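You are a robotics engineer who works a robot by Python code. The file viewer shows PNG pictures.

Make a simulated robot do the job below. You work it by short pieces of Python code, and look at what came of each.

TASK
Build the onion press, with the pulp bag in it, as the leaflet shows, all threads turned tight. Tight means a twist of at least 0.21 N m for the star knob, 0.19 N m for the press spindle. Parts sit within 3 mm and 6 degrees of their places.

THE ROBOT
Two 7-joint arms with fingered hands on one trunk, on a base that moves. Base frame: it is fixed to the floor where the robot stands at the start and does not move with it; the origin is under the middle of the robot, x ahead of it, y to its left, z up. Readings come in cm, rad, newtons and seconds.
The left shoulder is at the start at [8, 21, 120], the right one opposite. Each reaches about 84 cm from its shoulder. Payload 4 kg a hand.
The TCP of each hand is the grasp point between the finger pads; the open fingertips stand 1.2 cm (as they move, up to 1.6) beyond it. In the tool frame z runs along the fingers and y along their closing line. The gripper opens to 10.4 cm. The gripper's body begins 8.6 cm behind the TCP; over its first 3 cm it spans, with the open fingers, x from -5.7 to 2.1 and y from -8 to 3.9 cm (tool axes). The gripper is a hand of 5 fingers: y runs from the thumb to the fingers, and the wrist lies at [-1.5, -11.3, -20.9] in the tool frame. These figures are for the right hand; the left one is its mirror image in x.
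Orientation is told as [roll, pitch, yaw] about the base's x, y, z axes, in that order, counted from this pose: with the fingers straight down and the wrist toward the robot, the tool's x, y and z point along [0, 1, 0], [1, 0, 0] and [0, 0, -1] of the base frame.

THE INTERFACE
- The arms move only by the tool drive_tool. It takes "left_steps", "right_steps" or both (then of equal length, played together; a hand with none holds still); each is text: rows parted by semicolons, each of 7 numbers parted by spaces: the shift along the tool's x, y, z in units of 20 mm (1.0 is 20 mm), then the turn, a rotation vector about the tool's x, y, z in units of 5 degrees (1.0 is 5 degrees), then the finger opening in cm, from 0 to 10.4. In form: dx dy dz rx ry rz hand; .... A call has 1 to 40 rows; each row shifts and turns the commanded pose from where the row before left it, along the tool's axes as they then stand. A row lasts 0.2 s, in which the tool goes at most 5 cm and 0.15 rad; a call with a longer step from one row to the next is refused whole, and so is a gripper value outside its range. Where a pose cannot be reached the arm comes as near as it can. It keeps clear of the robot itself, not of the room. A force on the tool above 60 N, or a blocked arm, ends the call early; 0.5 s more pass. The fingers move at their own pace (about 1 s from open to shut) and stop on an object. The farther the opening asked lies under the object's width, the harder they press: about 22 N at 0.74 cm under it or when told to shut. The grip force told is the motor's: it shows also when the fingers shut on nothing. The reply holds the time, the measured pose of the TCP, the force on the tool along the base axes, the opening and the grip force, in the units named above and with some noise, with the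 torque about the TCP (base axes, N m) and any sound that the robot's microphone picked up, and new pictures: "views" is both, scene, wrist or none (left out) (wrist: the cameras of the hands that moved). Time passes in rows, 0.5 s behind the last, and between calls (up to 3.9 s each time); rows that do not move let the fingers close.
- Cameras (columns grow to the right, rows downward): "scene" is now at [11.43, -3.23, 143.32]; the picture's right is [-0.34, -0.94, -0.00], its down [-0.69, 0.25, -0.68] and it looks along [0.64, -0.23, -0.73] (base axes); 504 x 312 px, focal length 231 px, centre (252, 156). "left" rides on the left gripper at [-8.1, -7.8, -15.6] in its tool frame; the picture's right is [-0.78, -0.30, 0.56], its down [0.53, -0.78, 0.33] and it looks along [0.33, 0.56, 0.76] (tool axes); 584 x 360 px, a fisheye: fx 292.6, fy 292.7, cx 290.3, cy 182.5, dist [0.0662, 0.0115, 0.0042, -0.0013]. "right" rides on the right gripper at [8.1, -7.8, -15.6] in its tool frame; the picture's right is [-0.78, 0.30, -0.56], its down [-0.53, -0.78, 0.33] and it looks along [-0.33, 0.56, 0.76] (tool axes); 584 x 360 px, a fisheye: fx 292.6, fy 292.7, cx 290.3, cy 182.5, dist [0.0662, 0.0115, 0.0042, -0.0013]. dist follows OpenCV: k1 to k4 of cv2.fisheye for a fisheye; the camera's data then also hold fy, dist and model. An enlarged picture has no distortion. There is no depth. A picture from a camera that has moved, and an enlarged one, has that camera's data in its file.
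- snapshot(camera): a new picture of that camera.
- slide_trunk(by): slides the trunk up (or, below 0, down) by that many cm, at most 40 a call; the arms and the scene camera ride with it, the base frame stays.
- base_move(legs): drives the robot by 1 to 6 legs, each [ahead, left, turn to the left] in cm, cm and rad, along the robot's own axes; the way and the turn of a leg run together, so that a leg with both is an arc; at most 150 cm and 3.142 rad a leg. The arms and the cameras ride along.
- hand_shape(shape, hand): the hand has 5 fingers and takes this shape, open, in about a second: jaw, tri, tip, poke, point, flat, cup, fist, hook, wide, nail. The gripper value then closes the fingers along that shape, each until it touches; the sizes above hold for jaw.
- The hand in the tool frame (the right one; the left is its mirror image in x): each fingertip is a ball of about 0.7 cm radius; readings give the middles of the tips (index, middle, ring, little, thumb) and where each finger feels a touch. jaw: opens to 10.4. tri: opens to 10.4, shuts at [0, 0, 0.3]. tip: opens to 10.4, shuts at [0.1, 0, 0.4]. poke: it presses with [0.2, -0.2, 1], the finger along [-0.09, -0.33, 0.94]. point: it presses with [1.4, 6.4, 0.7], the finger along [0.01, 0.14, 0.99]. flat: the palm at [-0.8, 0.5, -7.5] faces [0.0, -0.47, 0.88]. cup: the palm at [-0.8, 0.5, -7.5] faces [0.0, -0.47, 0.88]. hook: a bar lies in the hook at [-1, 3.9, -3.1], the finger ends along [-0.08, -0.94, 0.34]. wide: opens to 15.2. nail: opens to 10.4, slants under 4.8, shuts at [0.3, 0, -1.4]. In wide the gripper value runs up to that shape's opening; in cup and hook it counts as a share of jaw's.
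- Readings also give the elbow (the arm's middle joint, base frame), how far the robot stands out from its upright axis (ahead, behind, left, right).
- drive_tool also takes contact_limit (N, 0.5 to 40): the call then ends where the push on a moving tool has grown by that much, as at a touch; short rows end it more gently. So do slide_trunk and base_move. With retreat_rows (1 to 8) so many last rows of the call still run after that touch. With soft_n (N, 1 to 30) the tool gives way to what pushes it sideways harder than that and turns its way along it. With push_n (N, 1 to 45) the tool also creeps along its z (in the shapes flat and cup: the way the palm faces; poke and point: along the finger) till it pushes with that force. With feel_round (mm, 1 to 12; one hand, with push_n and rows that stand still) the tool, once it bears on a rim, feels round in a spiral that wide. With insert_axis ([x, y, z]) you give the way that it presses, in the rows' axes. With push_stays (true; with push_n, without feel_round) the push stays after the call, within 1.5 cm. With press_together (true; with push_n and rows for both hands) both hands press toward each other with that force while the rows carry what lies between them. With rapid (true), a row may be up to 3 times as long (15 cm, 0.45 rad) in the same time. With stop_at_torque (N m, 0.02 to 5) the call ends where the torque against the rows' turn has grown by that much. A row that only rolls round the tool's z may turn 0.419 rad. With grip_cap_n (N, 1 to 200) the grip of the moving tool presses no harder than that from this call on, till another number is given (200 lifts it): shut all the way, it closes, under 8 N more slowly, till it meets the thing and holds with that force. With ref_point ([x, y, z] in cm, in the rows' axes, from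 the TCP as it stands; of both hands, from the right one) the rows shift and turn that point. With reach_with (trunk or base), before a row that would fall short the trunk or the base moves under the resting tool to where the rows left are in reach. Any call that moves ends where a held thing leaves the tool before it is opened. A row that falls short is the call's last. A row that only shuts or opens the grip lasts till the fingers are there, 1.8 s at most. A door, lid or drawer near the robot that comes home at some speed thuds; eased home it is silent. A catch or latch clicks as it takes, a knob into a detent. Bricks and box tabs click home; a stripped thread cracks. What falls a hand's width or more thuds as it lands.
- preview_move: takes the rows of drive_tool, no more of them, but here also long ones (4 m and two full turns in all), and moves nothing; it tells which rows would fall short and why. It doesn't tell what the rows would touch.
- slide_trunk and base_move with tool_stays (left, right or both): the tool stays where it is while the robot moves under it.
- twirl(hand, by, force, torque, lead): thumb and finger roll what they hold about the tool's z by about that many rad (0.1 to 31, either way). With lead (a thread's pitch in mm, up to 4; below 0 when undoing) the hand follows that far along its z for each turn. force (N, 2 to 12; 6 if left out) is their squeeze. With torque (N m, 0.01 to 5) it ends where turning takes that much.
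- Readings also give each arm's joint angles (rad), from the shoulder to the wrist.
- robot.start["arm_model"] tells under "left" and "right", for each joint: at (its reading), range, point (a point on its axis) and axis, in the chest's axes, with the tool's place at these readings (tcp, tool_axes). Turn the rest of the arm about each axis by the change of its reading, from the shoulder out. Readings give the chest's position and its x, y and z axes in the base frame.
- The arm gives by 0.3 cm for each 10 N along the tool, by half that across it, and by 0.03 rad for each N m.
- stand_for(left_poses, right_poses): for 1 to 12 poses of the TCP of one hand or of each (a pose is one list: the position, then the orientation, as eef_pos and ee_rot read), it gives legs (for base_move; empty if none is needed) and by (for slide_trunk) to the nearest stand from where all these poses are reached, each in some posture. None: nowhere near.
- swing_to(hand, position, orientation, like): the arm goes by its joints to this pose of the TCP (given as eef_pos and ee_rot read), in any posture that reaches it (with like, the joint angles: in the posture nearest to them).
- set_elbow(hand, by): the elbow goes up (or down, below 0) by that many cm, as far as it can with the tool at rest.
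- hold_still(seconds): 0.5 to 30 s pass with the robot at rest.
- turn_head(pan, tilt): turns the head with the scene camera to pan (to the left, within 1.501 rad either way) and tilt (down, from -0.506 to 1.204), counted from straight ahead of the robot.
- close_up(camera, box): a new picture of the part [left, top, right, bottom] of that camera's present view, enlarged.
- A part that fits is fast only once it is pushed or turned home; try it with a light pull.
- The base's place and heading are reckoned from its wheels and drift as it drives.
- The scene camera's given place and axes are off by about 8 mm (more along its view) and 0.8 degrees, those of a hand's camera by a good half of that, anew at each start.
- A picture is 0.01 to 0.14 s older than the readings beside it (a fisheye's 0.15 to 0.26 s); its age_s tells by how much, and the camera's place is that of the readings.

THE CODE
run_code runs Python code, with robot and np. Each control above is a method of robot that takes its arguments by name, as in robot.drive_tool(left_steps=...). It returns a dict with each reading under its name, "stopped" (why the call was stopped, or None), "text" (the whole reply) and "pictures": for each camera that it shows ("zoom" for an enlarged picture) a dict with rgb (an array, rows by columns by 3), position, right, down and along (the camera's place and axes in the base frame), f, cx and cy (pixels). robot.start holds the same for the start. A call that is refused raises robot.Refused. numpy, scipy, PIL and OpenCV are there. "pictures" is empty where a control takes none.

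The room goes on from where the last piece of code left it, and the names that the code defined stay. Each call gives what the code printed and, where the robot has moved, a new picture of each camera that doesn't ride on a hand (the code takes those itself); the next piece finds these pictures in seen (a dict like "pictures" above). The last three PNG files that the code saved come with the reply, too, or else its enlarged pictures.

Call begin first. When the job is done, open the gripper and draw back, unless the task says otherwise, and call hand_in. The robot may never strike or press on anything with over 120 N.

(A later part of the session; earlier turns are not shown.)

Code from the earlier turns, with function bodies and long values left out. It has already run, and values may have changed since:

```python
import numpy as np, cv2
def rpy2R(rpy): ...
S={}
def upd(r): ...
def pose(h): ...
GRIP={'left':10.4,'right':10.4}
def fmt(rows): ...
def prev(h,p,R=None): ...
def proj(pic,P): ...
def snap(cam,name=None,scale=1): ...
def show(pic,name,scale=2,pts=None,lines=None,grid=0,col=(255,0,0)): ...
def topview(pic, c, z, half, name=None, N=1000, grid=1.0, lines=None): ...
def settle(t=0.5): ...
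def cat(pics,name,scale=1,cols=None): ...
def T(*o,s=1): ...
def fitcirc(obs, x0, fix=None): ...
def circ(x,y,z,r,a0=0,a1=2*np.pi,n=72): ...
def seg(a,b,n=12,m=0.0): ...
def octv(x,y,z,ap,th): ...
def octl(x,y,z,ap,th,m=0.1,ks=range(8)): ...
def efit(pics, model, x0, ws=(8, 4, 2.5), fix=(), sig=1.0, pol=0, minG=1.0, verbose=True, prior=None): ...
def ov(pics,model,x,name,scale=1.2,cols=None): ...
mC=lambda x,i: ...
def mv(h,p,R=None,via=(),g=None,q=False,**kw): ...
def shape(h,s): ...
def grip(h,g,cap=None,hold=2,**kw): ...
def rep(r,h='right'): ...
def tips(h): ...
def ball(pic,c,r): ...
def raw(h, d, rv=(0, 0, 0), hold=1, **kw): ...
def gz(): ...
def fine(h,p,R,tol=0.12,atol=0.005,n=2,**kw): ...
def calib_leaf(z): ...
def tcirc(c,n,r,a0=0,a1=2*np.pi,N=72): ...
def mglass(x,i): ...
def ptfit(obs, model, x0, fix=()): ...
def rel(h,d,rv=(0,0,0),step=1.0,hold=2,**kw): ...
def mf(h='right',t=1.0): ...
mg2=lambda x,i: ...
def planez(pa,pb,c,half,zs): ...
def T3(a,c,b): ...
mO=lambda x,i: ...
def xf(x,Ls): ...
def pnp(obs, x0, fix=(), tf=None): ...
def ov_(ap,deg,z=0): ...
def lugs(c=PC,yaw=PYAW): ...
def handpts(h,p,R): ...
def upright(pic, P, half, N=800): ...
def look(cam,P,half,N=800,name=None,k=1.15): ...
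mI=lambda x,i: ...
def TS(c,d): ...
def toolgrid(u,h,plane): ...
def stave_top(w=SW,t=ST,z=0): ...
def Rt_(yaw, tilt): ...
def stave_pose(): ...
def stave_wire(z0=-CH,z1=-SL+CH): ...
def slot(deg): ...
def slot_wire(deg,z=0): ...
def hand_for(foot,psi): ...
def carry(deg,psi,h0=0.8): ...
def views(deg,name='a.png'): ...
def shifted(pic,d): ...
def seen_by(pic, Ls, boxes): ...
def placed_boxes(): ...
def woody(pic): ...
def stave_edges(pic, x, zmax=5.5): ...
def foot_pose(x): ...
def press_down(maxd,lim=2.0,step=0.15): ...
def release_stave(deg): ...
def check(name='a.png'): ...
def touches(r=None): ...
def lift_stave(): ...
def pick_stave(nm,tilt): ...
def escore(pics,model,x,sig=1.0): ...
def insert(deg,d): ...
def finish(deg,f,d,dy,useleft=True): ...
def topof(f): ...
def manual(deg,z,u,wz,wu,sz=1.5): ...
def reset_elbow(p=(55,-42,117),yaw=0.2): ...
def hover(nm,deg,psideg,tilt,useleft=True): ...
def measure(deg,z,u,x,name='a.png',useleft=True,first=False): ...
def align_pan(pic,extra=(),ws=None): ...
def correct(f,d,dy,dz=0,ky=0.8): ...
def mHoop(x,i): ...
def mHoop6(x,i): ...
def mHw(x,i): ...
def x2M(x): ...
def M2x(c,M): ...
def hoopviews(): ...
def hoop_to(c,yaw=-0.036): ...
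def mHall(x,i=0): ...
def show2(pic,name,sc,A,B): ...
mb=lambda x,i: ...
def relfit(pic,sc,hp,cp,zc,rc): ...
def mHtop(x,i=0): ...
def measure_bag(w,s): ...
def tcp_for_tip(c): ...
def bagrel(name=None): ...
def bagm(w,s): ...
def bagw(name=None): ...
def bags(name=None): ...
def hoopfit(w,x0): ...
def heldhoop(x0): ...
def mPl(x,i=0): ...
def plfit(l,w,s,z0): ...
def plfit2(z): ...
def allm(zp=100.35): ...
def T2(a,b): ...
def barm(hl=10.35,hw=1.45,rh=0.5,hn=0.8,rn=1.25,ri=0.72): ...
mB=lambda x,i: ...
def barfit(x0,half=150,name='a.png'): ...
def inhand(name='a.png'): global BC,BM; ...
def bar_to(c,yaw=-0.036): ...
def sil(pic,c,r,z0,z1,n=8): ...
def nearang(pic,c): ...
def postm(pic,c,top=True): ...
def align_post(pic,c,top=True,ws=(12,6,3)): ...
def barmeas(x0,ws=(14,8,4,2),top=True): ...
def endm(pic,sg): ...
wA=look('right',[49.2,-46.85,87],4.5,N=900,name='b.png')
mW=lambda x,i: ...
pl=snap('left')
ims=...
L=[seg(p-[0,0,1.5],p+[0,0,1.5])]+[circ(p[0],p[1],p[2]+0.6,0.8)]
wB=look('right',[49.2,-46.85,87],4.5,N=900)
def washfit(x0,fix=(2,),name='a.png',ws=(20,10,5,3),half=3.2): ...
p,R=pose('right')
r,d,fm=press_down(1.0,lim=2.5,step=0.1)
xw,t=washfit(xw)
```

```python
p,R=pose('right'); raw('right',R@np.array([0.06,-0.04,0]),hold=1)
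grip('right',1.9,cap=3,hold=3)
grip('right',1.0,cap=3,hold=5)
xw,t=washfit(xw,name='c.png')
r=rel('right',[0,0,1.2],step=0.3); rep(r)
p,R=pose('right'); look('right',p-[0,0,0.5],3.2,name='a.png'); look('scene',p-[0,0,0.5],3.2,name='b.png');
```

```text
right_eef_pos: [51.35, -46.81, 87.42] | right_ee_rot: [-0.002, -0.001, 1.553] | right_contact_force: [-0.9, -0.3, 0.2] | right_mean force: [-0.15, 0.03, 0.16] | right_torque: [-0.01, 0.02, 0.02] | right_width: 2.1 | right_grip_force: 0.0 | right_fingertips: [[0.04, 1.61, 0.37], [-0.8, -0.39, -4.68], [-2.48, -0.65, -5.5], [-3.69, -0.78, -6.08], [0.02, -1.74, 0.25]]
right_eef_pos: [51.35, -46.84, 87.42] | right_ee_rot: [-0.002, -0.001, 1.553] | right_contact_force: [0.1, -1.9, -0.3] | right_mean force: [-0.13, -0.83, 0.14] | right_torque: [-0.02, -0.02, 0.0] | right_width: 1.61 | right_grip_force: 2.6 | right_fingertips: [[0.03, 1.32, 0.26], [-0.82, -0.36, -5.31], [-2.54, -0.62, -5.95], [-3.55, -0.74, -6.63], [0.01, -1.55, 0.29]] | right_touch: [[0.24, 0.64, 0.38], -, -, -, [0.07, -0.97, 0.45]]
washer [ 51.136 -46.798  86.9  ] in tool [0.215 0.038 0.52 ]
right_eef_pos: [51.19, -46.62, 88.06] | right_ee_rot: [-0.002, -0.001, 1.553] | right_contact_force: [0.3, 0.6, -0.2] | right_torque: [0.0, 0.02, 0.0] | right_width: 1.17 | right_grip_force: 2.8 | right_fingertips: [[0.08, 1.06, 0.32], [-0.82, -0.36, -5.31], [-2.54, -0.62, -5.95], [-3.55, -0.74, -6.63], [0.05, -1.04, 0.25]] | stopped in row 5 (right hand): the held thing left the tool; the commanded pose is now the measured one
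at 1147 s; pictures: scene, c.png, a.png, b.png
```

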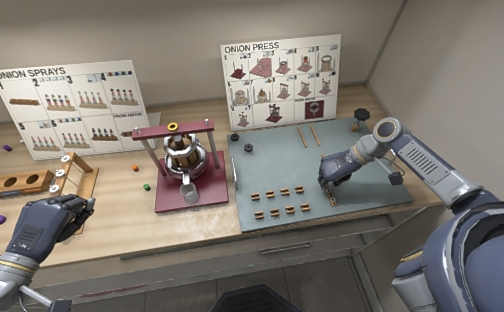

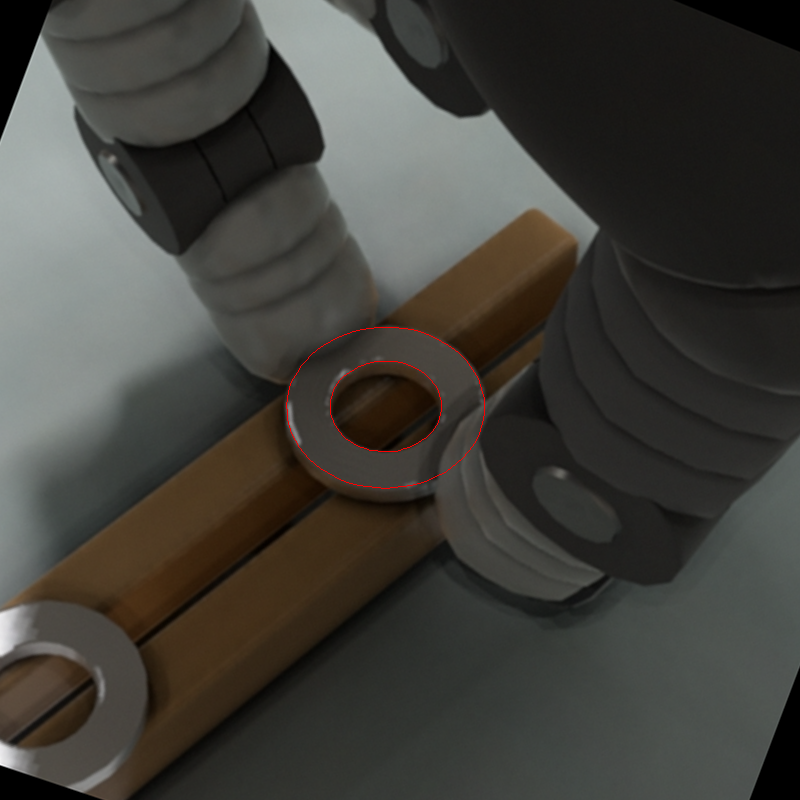

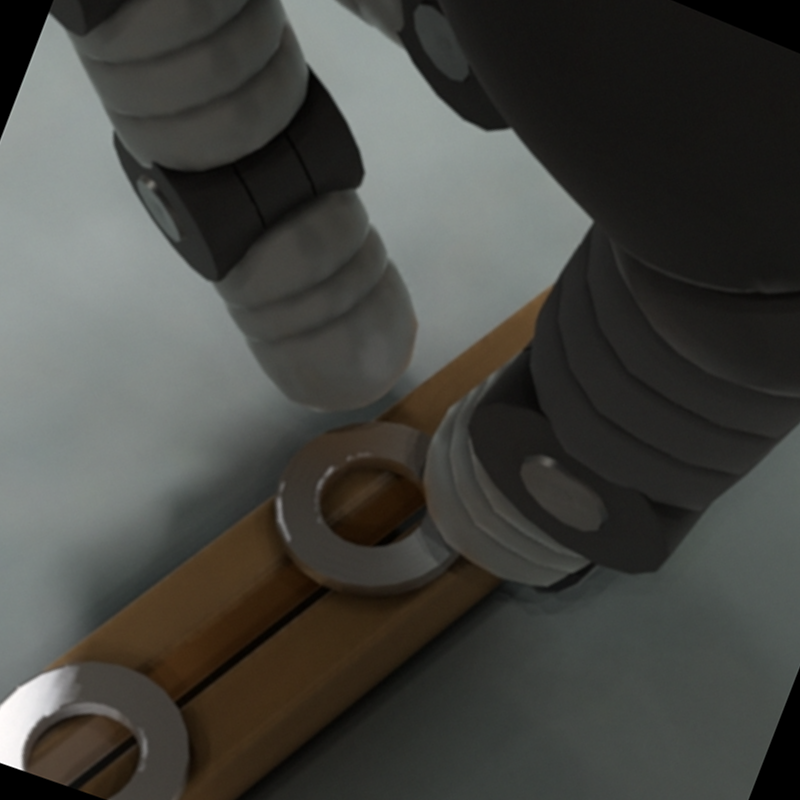

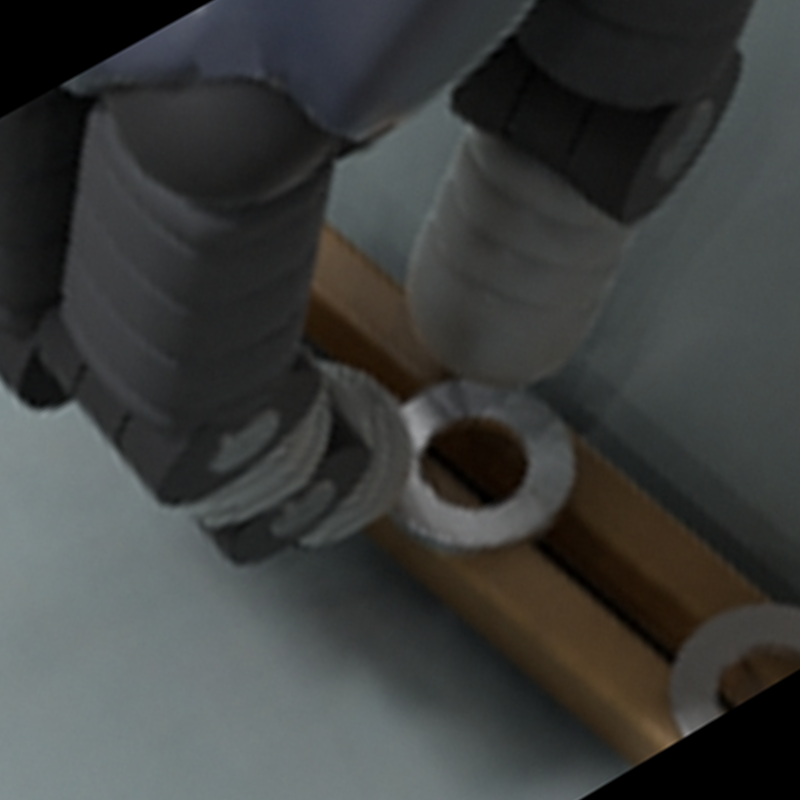

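```python
grip('right',2.6,hold=4); settle()
xw,t=washfit([50.95,-46.85,86.95])
p,R=pose('right'); raw('right',R@np.array([t[0],t[1],0]),hold=1)
r,d,fm=press_down(0.9,lim=2.5,step=0.1); print(pose('right')[0])
raw('right',[0,0,0.15],hold=1); grip('right',1.9,cap=2.5,hold=3)
xw,t=washfit(xw); look('scene',xw,3.2,name='b.png'); print(tips('right')[[0,4]])
u=look('right',xw,3.2); tp_=tips('right')[[0,4]]
def ball(pic,c,r): 
    d=c-pic['position']; return tcirc(c,d,r)
show(u,'c.png',1,lines=[ball(u,tp_[0],0.7),ball(u,tp_[1],0.7),seg(tp_[0],tp_[1]),circ(xw[0],xw[1],xw[2],0.79)])
```

```text
right_eef_pos: [51.19, -46.59, 88.02] | right_ee_rot: [-0.002, -0.001, 1.553] | right_contact_force: [-0.4, 0.3, 0.3] | right_mean force: [0.09, -0.22, -0.16] | right_torque: [0.0, -0.03, -0.02] | right_width: 2.27 | right_grip_force: 0.1 | right_fingertips: [[-0.03, 2.04, 0.39], [-0.86, -0.41, -4.65], [-2.49, -0.67, -5.46], [-3.6, -0.79, -6.25], [0.02, -1.96, 0.31]]
washer [ 50.994 -46.794  86.95 ] in tool [ 0.195 -0.209  1.069]
went 0.69 stopped F [-0.32  0.05  0.34]
[ 51.08 -46.77  87.49]
right_eef_pos: [51.1, -46.72, 87.52] | right_ee_rot: [-0.002, 0.0, 1.554] | right_contact_force: [0.1, -1.0, -0.2] | right_mean force: [0.22, -0.01, -0.07] | right_torque: [0.0, -0.01, -0.02] | right_width: 2.09 | right_grip_force: 0.1 | right_fingertips: [[-0.02, 1.62, 0.4], [-0.86, -0.41, -4.65], [-2.49, -0.67, -5.46], [-3.71, -0.83, -6.26], [-0.01, -1.78, 0.15]]
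washer [ 51.068 -46.787  86.95 ] in tool [ 0.032 -0.067  0.57 ]
[[ 51.148 -45.101  87.12 ]
 [ 51.08  -48.5    87.37 ]]
at 1155 s; pictures: scene, a.png, b.png, c.png
```

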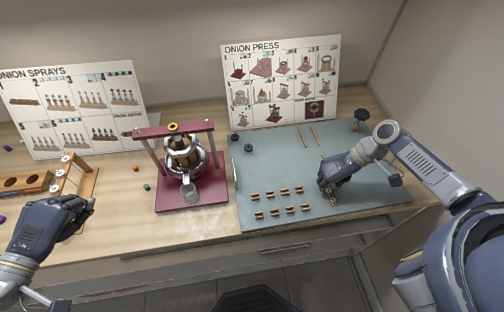

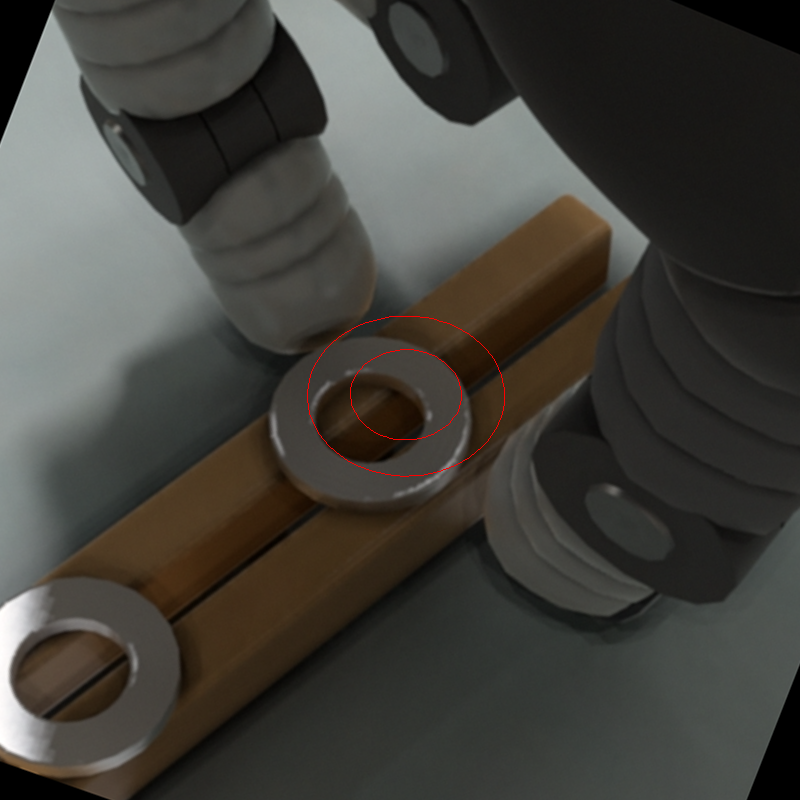

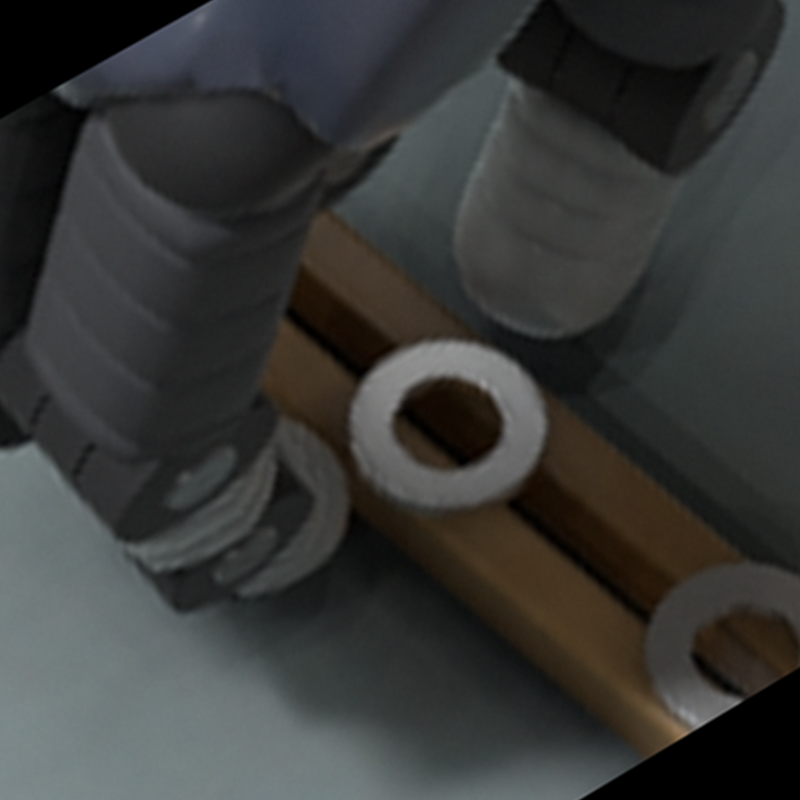

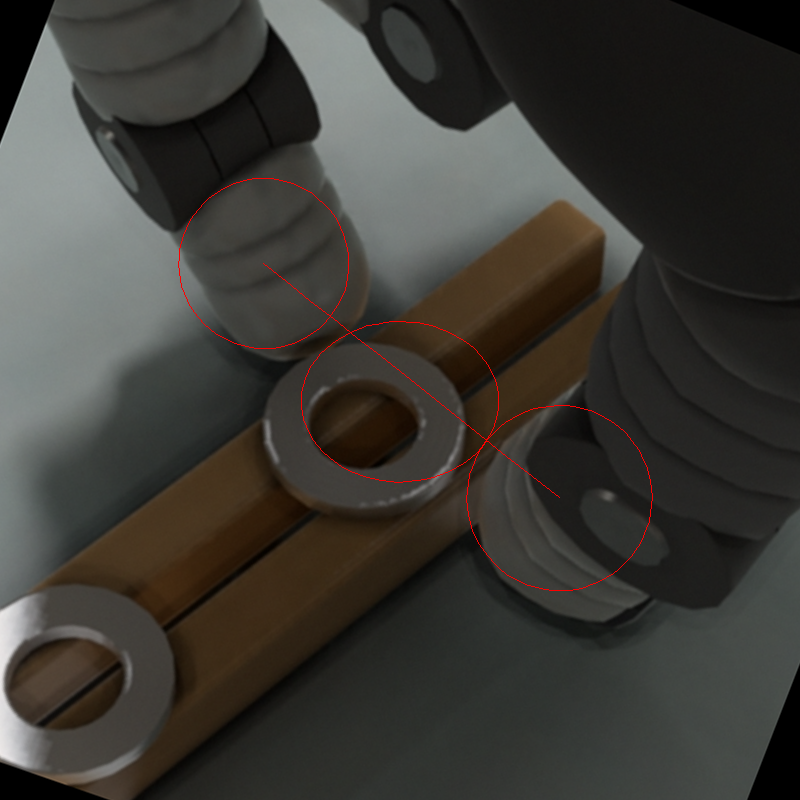

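```python
def washfit(x0,name='a.png',half=3.2,cam='right',span=0.4,show_=True):
    p,R=pose('right'); u=look(cam,x0[:3],half,N=800)
    m=lambda x,i:[circ(x[0],x[1],x[2],0.79,n=36),circ(x[0],x[1],x[2],0.445,n=24)]
    G=[np.array(x0[:3],float)+[a,b,0] for a in np.arange(-span,span+.01,0.04) for b in np.arange(-span,span+.01,0.04)]
    im=cv2.GaussianBlur(u['rgb'].astype(np.float32),(0,0),2.0); gx=cv2.Sobel(im,cv2.CV_32F,1,0); gy=cv2.Sobel(im,cv2.CV_32F,0,1)
    def sc(x):
        t=0
        for L in m(x,0):
            U=proj(u,L); d=U[1:]-U[:-1]; n=np.c_[-d[:,1],d[:,0]]/np.linalg.norm(d,axis=1,keepdims=True); q=np.clip(np.round((U[1:]+U[:-1])/2-0.5).astype(int),0,799)
            t+=np.sqrt(np.linalg.norm(gx[q[:,1],q[:,0]]*n[:,:1]+gy[q[:,1],q[:,0]]*n[:,1:],axis=1)).sum()
        return t
    x=max(G,key=sc); x=efit([u],m,x,ws=(5,3),fix=(2,),verbose=False); t=R.T@(x-p); print(cam,'washer',x,'in tool',t)
    if show_: show(u,name,1,lines=m(x,0))
    return x,t
xw,t=washfit([50.75,-46.8,86.95])
p,R=pose('right'); raw('right',R@np.array([t[0],0,0]),hold=3)
xw,t=washfit(xw,span=0.2); xs_,ts=washfit(xw,name='b.png',cam='scene')
```

```text
right washer [ 50.701 -46.75   86.95 ] in tool [ 0.4   -0.037  0.569]
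right washer [ 50.645 -46.848  86.95 ] in tool [ 0.165 -0.06   0.54 ]
scene washer [ 50.636 -46.878  86.95 ] in tool [ 0.174 -0.091  0.54 ]
at 1156 s; pictures: scene, a.png, b.png
```

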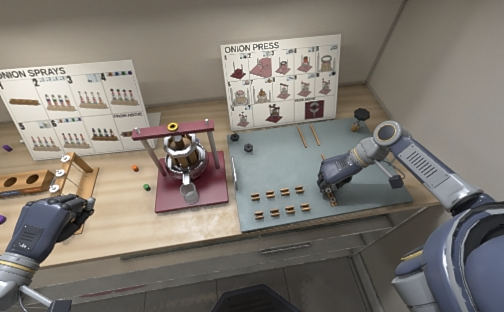

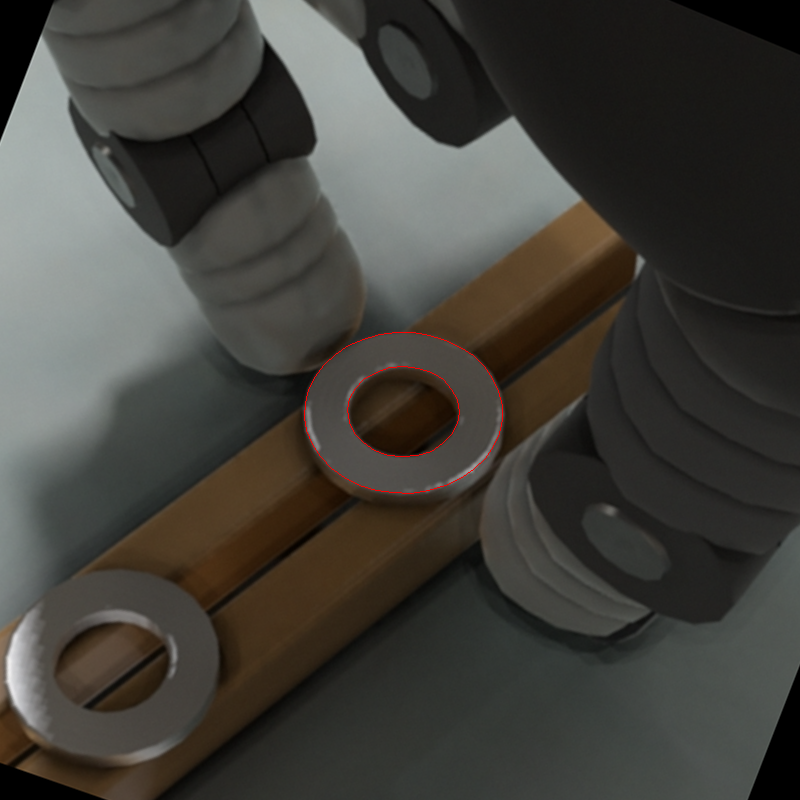

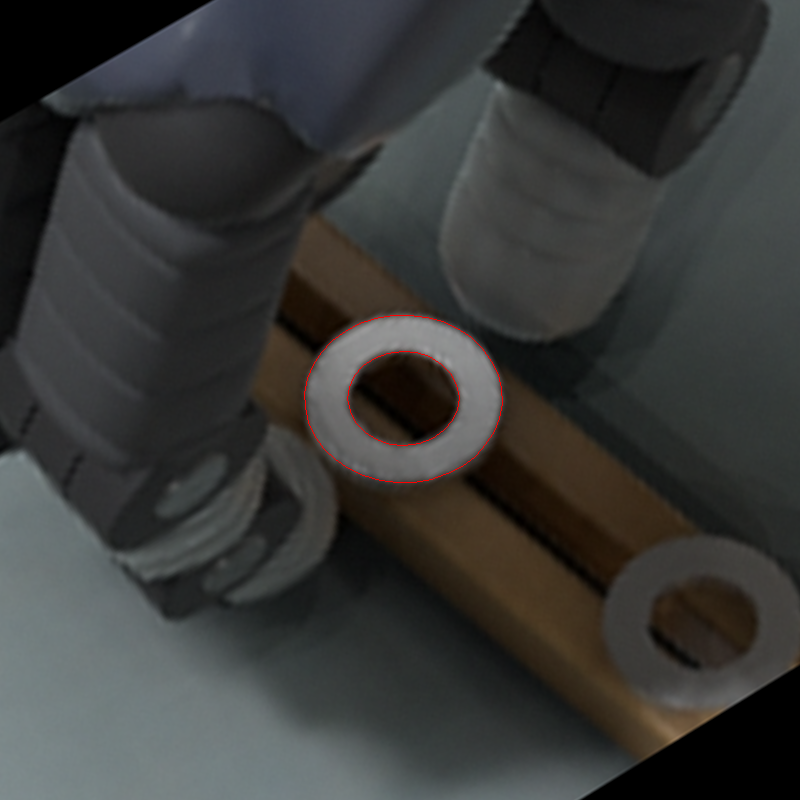

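```python
p,R=pose('right'); raw('right',R@np.array([0.14,0,0]),hold=3)
xw,t=washfit(xw,span=0.2,show_=False)
r=grip('right',1.2,cap=2.5,hold=5)
xw,t=washfit(xw,span=0.3); xs_,ts=washfit(xw,name='b.png',cam='scene',span=0.3)
```

```text
right washer [ 50.521 -46.843  86.95 ] in tool [ 0.038 -0.134  0.64 ]
right_eef_pos: [50.56, -46.72, 87.6] | right_ee_rot: [-0.002, 0.0, 1.554] | right_contact_force: [0.2, -0.7, 0.2] | right_mean force: [-0.06, -0.26, 0.03] | right_torque: [0.01, 0.0, -0.01] | right_width: 1.85 | right_grip_force: 2.1 | right_fingertips: [[0.14, 1.31, 0.29], [-0.85, -0.35, -5.22], [-2.46, -0.6, -6.0], [-3.64, -0.7, -6.55], [0.04, -1.51, 0.21]] | right_touch: [[-0.17, 0.83, 0.39], -, -, -, [0.12, -0.84, 0.39]]
right washer [ 50.561 -46.878  86.95 ] in tool [-0.002 -0.158  0.65 ]
scene washer [ 50.684 -46.943  86.95 ] in tool [-0.127 -0.221  0.65 ]
at 1159 s; pictures: scene, a.png, b.png
```

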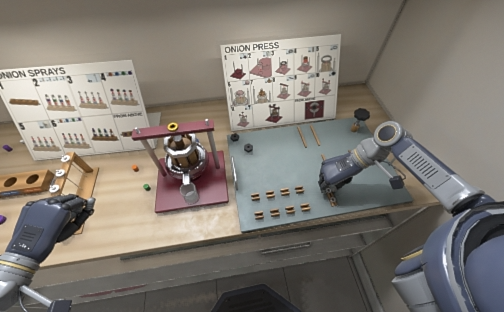

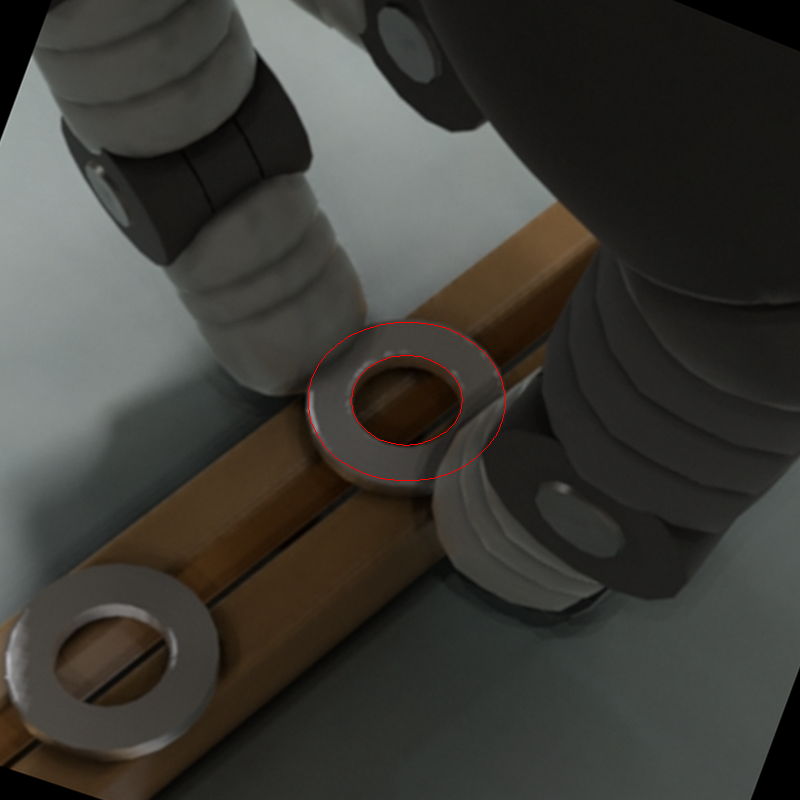

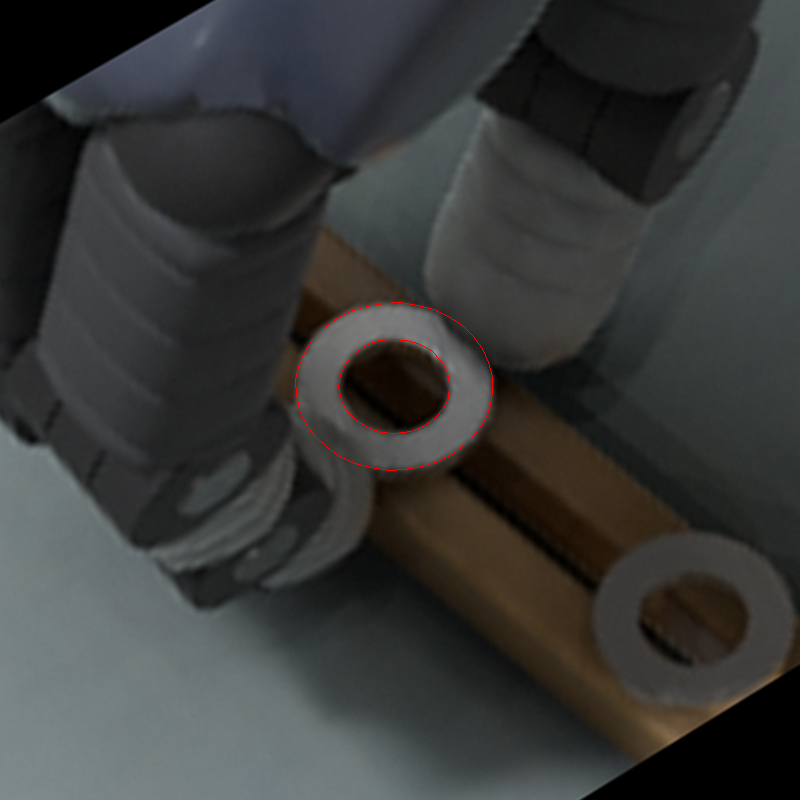

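```python
r=rel('right',[0,0,0.8],step=0.15); rep(r)
p,R=pose('right'); xw,t=washfit(p+R@np.array([0.08,-0.2,0.45]),span=0.3); xs_,ts=washfit(xw,name='b.png',cam='scene',span=0.3)
```

```text
right_eef_pos: [50.57, -46.75, 88.1] | right_ee_rot: [-0.003, 0.0, 1.556] | right_contact_force: [0.5, -0.3, -0.4] | right_torque: [0.02, 0.0, 0.0] | right_width: 1.38 | right_grip_force: 2.0 | right_fingertips: [[0.12, 1.01, 0.31], [-0.98, -0.45, -4.97], [-2.47, -0.69, -5.94], [-3.54, -0.77, -6.39], [-0.05, -1.22, 0.13]] | stopped in row 7 (right hand): the held thing left the tool; the commanded pose is now the measured one
right washer [ 50.185 -46.819  87.65 ] in tool [ 0.386 -0.075  0.449]
scene washer [ 50.212 -46.711  87.65 ] in tool [0.36  0.034 0.449]
at 1160 s; pictures: scene, a.png, b.png
```

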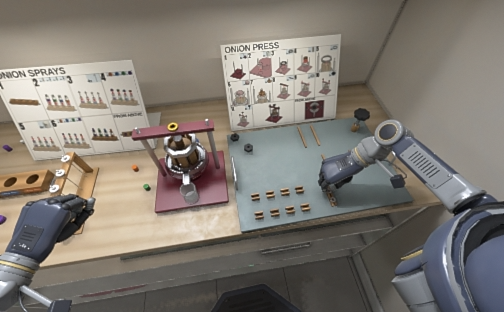

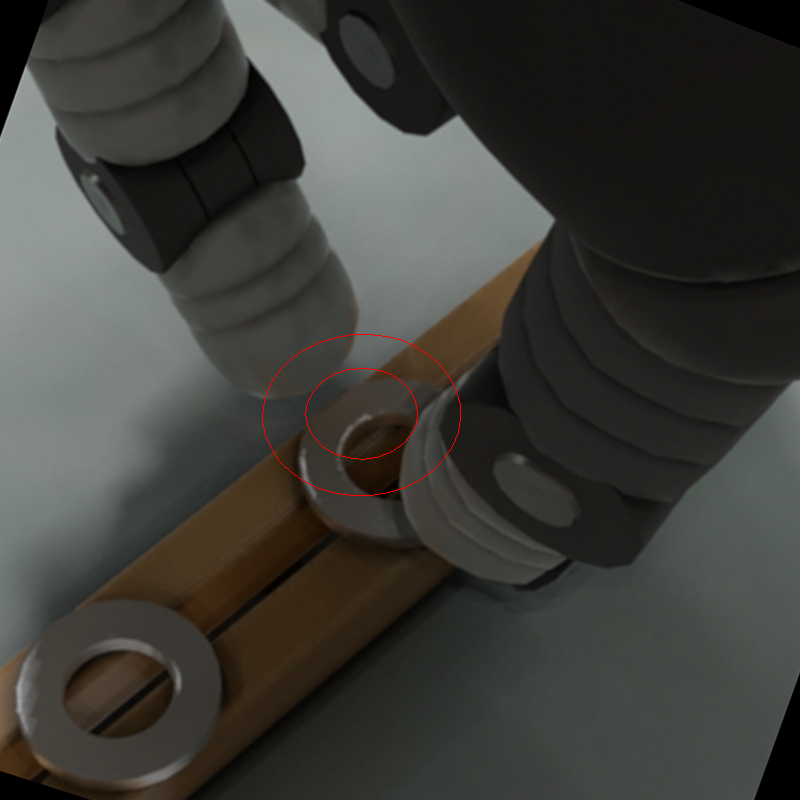

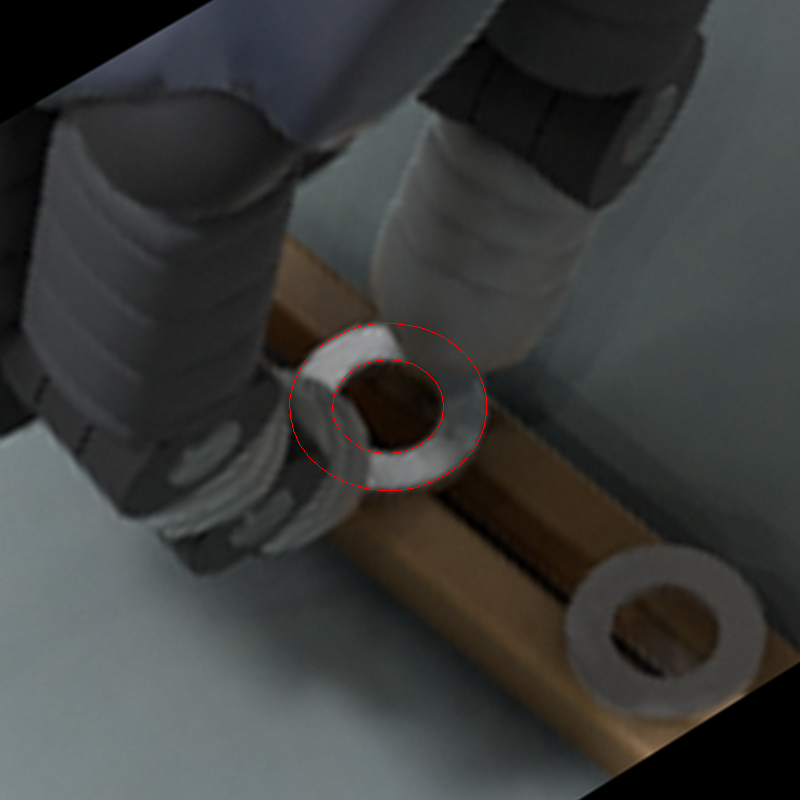

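```python
grip('right',2.6,hold=3)
r=rel('right',[0,0,5],step=1.0)
shape('right','nail'); grip('right',2.3,hold=4)
mv('right',[50.6,-47.1,90],0.0,via=[([50.6,-47.1,93],0.0)],step=1.0,astep=0.12,contact_limit=4); settle()
xw,t=washfit([50.6,-46.85,87.1],span=0.5); xw2,t2=washfit([47.4,-46.85,87.1],span=0.4,name='b.png')
print(S['right_fingertips'])
```

```text
right_eef_pos: [50.57, -46.75, 88.09] | right_ee_rot: [-0.004, 0.001, 1.555] | right_contact_force: [0.8, -0.3, 1.4] | right_mean force: [-0.25, 0.01, 0.01] | right_torque: [0.01, 0.03, -0.01] | right_width: 2.44 | right_grip_force: 0.0 | right_fingertips: [[-0.04, 1.98, 0.45], [-0.74, -0.45, -4.67], [-2.38, -0.75, -5.6], [-3.58, -0.76, -6.18], [0.03, -2.09, 0.24]]
right_eef_pos: [50.44, -46.83, 93.11] | right_ee_rot: [-0.004, 0.001, 1.555] | right_contact_force: [-1.0, 0.4, -0.1] | right_mean force: [0.09, -0.02, 0.1] | right_torque: [-0.01, 0.01, -0.01] | right_width: 2.31 | right_grip_force: 0.1 | right_fingertips: [[0.24, 1.88, -1.4], [-0.86, -0.37, -4.74], [-2.5, -0.74, -5.55], [-3.72, -0.81, -6.17], [0.23, -2.06, -1.47]]
right at [50.61, -47.19, 90.05] [0.001, -0.001, -0.003] err [ 0.01 -0.09  0.05] elbow [11.34, -60.28, 113.99] q [1.829, 0.997, -2.058, 1.981, 0.56, -0.829, 0.485] w 2.31 gf 0.1
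right washer [ 50.447 -46.768  87.1  ] in tool [ 0.398 -0.193  2.97 ]
right washer [ 47.421 -46.763  87.1  ] in tool [ 0.395 -3.219  2.961]
[[0.24, 1.88, -1.4], [-0.86, -0.37, -4.74], [-2.5, -0.74, -5.55], [-3.72, -0.81, -6.17], [0.23, -2.06, -1.47]]
at 1173 s; pictures: scene, a.png, b.png
```

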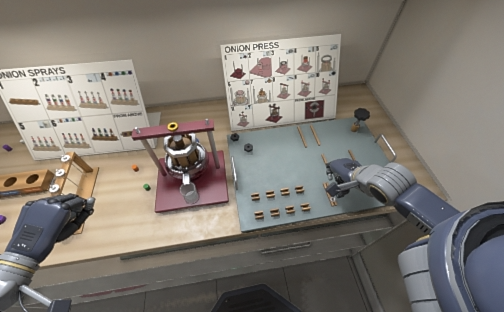

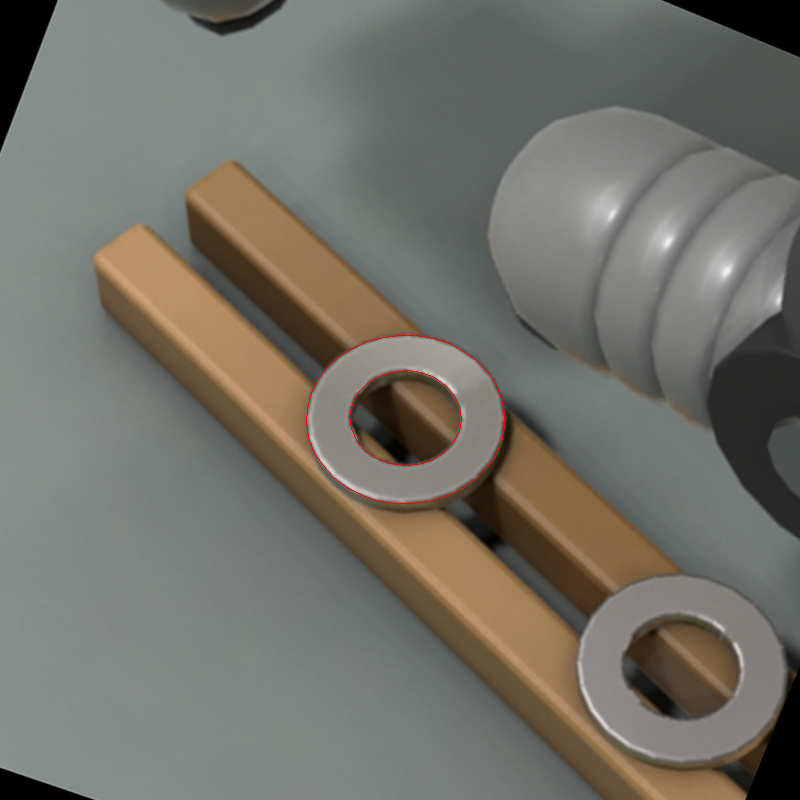

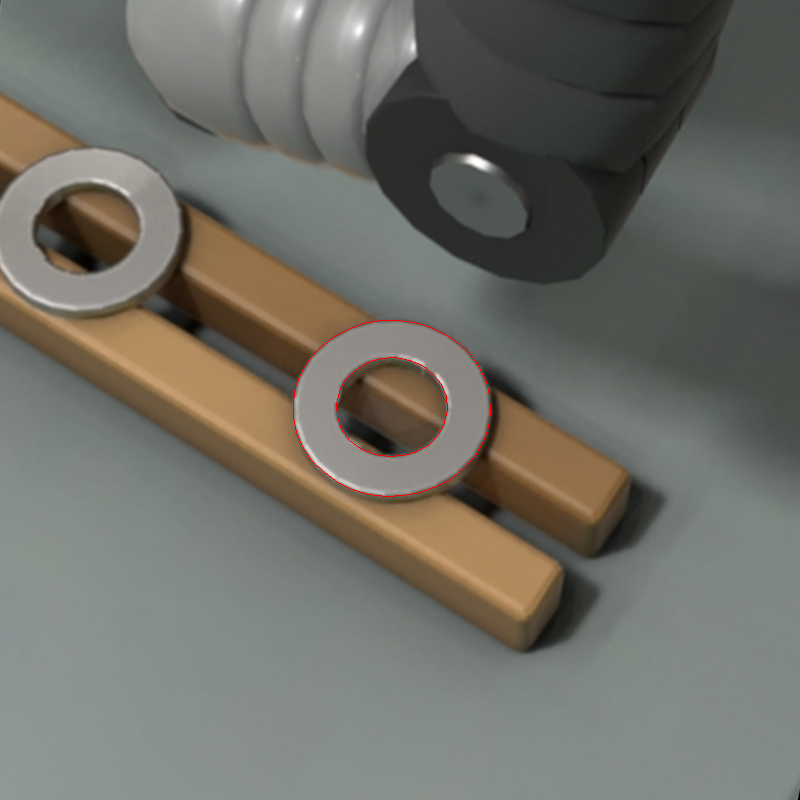

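```python
mv('right',[50.55,-47.03,87.15],0.0,step=0.6,contact_limit=3); settle()
xw,t=washfit(xw,span=0.3)
p,R=pose('right'); e=R@np.array([t[0]-0.27,t[1]+0.12,0]); print(e)
if np.linalg.norm(e)>0.06: raw('right',e,hold=2)
r=upd(robot.drive_tool(right_steps=fmt([[0]*6+[GRIP['right']]]*8),push_n=3)); rep(r)
xw,t=washfit(xw,span=0.3); look('scene',xw,3.2,name='b.png');
```

```text
right at [50.51, -47.14, 87.03] [0.002, 0.002, 0.004] err [-0.04 -0.11 -0.12] elbow [13.34, -61.64, 116.16] q [1.749, 1.063, -2.168, 1.901, 0.468, -0.696, 0.656] w 2.31 gf 0.1
right washer [ 50.277 -46.746  87.1  ] in tool [ 0.395 -0.221 -0.069]
[-0.102  0.125  0.   ]
right_eef_pos: [50.45, -46.77, 86.27] | right_ee_rot: [0.002, 0.0, 0.004] | right_contact_force: [-0.9, -1.0, 3.6] | right_mean force: [0.05, -0.16, 0.35] | right_torque: [0.01, 0.07, 0.02] | right_width: 2.32 | right_grip_force: 0.0 | right_fingertips: [[0.24, 1.88, -1.4], [-0.86, -0.37, -4.74], [-2.5, -0.74, -5.55], [-3.72, -0.81, -6.17], [0.2, -1.9, -1.46]] | right_touch: [[0.63, 1.46, -0.69], -, -, -, [0.05, -2.33, -0.86]]
right washer [ 50.417 -46.81   87.1  ] in tool [-0.038 -0.033 -0.83 ]
at 1179 s; pictures: scene, a.png, b.png
```

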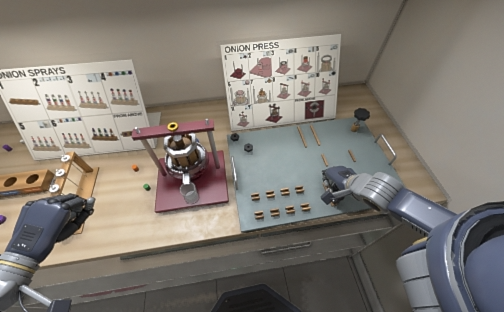

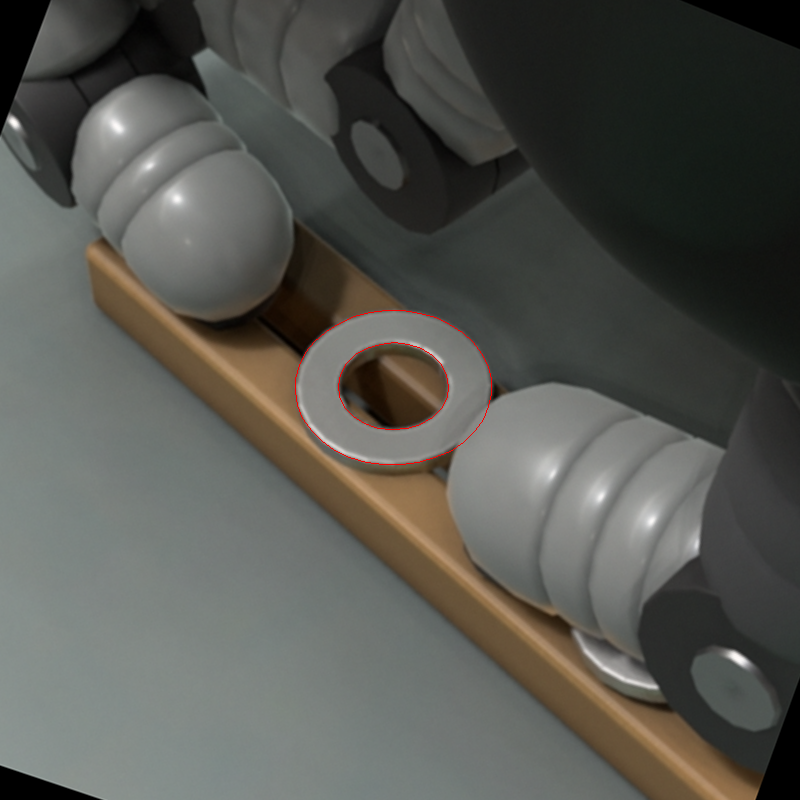

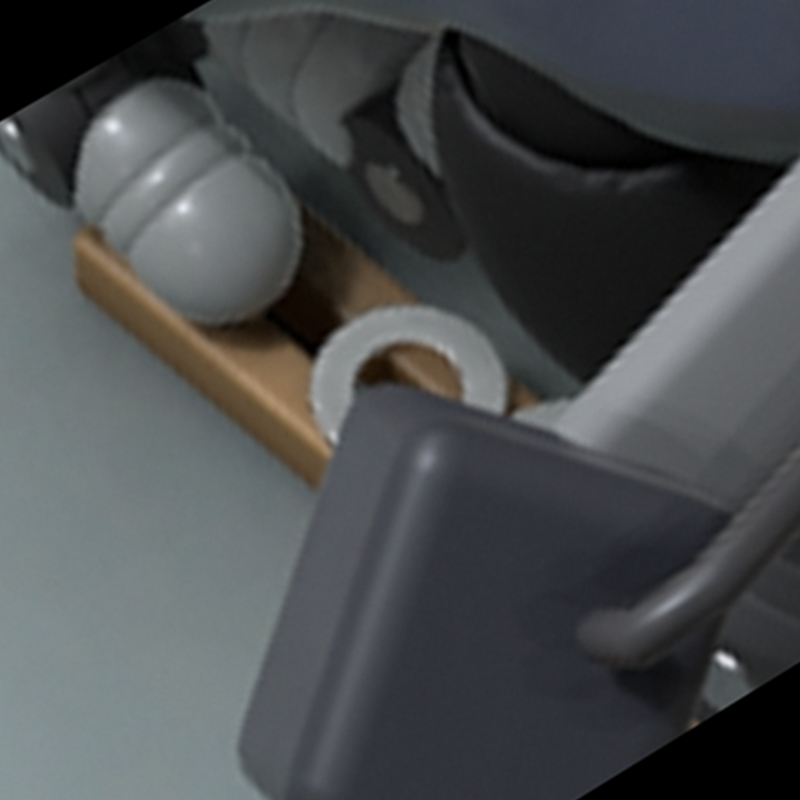

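```python
raw('right',[0,0,0.45],hold=2); grip('right',1.8,hold=4)
raw('right',[0.1,-0.25,0],hold=3)
for i in range(3):
    xw,t=washfit(xw,span=0.3,show_=False); p,R=pose('right'); e=R@np.array([t[0]-0.25,t[1]+0.05,0]); print(p,e)
    if abs(e[1])<0.07 and abs(e[0])<0.12: break
    raw('right',e*0.7,hold=3)
r=upd(robot.drive_tool(right_steps=fmt([[0]*6+[GRIP['right']]]*8),push_n=3)); rep(r)
xw,t=washfit(xw,span=0.3); look('scene',xw,3.2,name='b.png');
```

```text
right_eef_pos: [50.4, -46.88, 86.72] | right_ee_rot: [0.002, 0.002, 0.004] | right_contact_force: [-0.1, 0.0, 0.1] | right_mean force: [0.12, 0.07, 0.2] | right_torque: [-0.05, -0.03, 0.0] | right_width: 1.83 | right_grip_force: 0.0 | right_fingertips: [[0.32, 1.61, -1.4], [-0.92, -0.37, -4.77], [-2.5, -0.74, -5.55], [-3.64, -0.74, -6.15], [0.18, -1.56, -1.49]]
right washer [ 50.311 -46.77   87.1  ] in tool [ 0.262 -0.269 -0.539]
[ 50.58 -47.03  86.56] [-0.219  0.012  0.   ]
right washer [ 50.52 -46.84  87.1 ] in tool [ 0.28   0.131 -0.48 ]
[ 50.39 -47.12  86.62] [ 0.18   0.031 -0.   ]
right washer [ 50.444 -46.799  87.1  ] in tool [ 0.272 -0.006 -0.569]
[ 50.45 -47.07  86.53] [ 0.044  0.022 -0.   ]
right_eef_pos: [50.46, -47.02, 86.39] | right_ee_rot: [0.003, -0.004, 0.004] | right_contact_force: [-0.8, 0.0, 4.1] | right_mean force: [-0.15, -0.01, 2.43] | right_torque: [0.01, -0.03, -0.03] | right_width: 1.7 | right_grip_force: 0.0 | right_fingertips: [[0.32, 1.61, -1.4], [-0.92, -0.37, -4.77], [-2.5, -0.74, -5.55], [-3.64, -0.74, -6.15], [0.19, -1.74, -1.46]] | right_touch: [[0.51, 1.17, -0.61], -, -, -, -]
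right washer [ 50.46  -46.698  87.1  ] in tool [ 0.324  0.004 -0.709]
at 1186 s; pictures: scene, a.png, b.png
```

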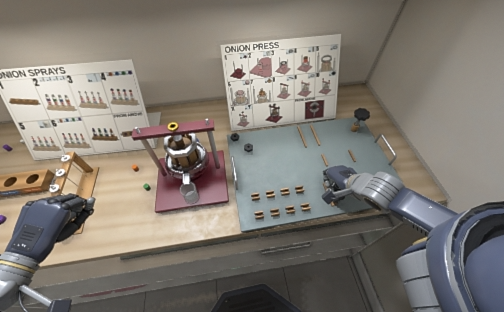

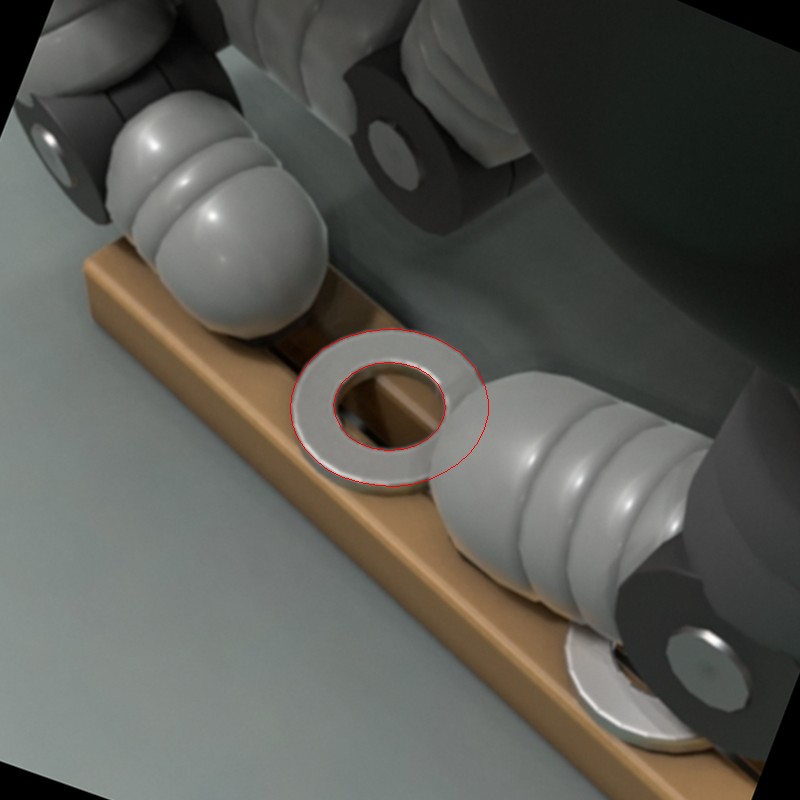

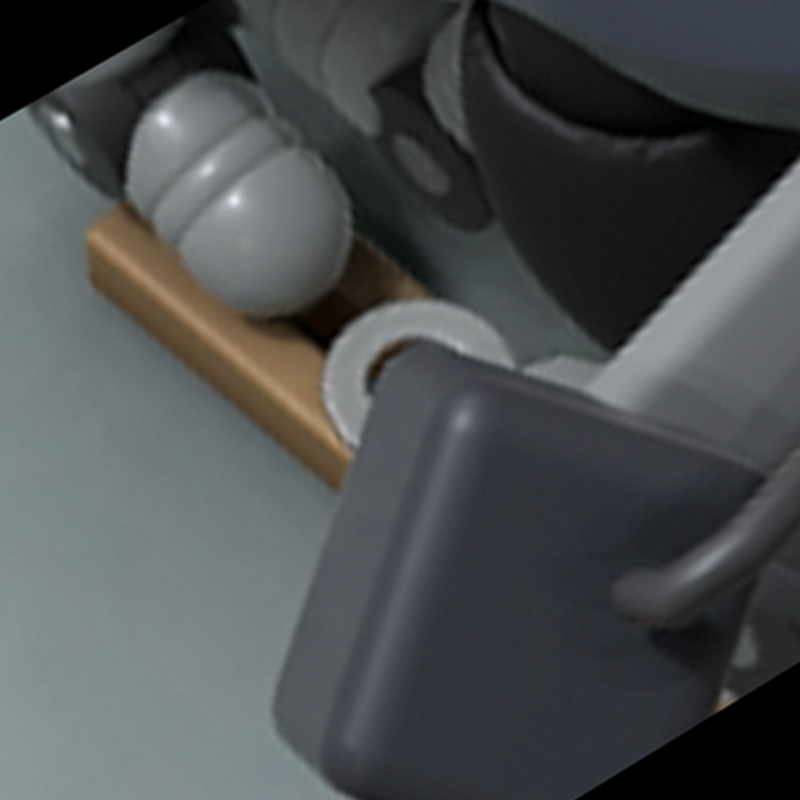

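```python
raw('right',[0,0,0],rv=[0,-0.028,0],hold=1)
r=upd(robot.drive_tool(right_steps=fmt([[0]*6+[GRIP['right']]]*8),push_n=3.5)); rep(r)
tc=touches(r)
if tc[0] is not None and tc[4] is not None:
    GRIP['right']=0.0
    r=upd(robot.drive_tool(right_steps=fmt([[0]*6+[0.0]]*5),push_n=3,grip_cap_n=5)); rep(r)
xw,t=washfit(xw,span=0.3); look('scene',xw,3.2,name='b.png');
```

```text
right_eef_pos: [50.46, -47.02, 86.38] | right_ee_rot: [0.0, -0.033, 0.003] | right_contact_force: [-0.3, 0.3, 3.4] | right_mean force: [0.07, -0.32, 3.77] | right_torque: [0.0, 0.09, -0.03] | right_width: 1.87 | right_grip_force: 0.0 | right_fingertips: [[0.29, 1.63, -1.27], [-0.92, -0.37, -4.77], [-2.5, -0.74, -5.55], [-3.64, -0.74, -6.15], [0.27, -1.62, -1.49]] | right_touch: [[0.57, 1.17, -0.67], -, -, -, [0.09, -2.42, -0.87]]
right_eef_pos: [50.47, -47.06, 86.38] | right_ee_rot: [-0.001, -0.033, 0.005] | right_contact_force: [-1.2, -2.3, 5.8] | right_mean force: [0.12, 0.09, 2.77] | right_torque: [0.03, 0.0, 0.03] | right_width: 0.9 | right_grip_force: 4.4 | right_fingertips: [[0.38, 1.14, -1.23], [-0.94, -0.43, -5.35], [-2.49, -0.68, -6.15], [-3.57, -0.78, -6.62], [0.23, -1.32, -1.48]] | right_touch: [[0.25, 0.54, -0.83], -, -, -, [0.34, -0.89, -0.88]]
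right washer [ 50.329 -46.844  87.1  ] in tool [ 0.216 -0.116 -0.724]
at 1191 s; pictures: scene, a.png, b.png
```

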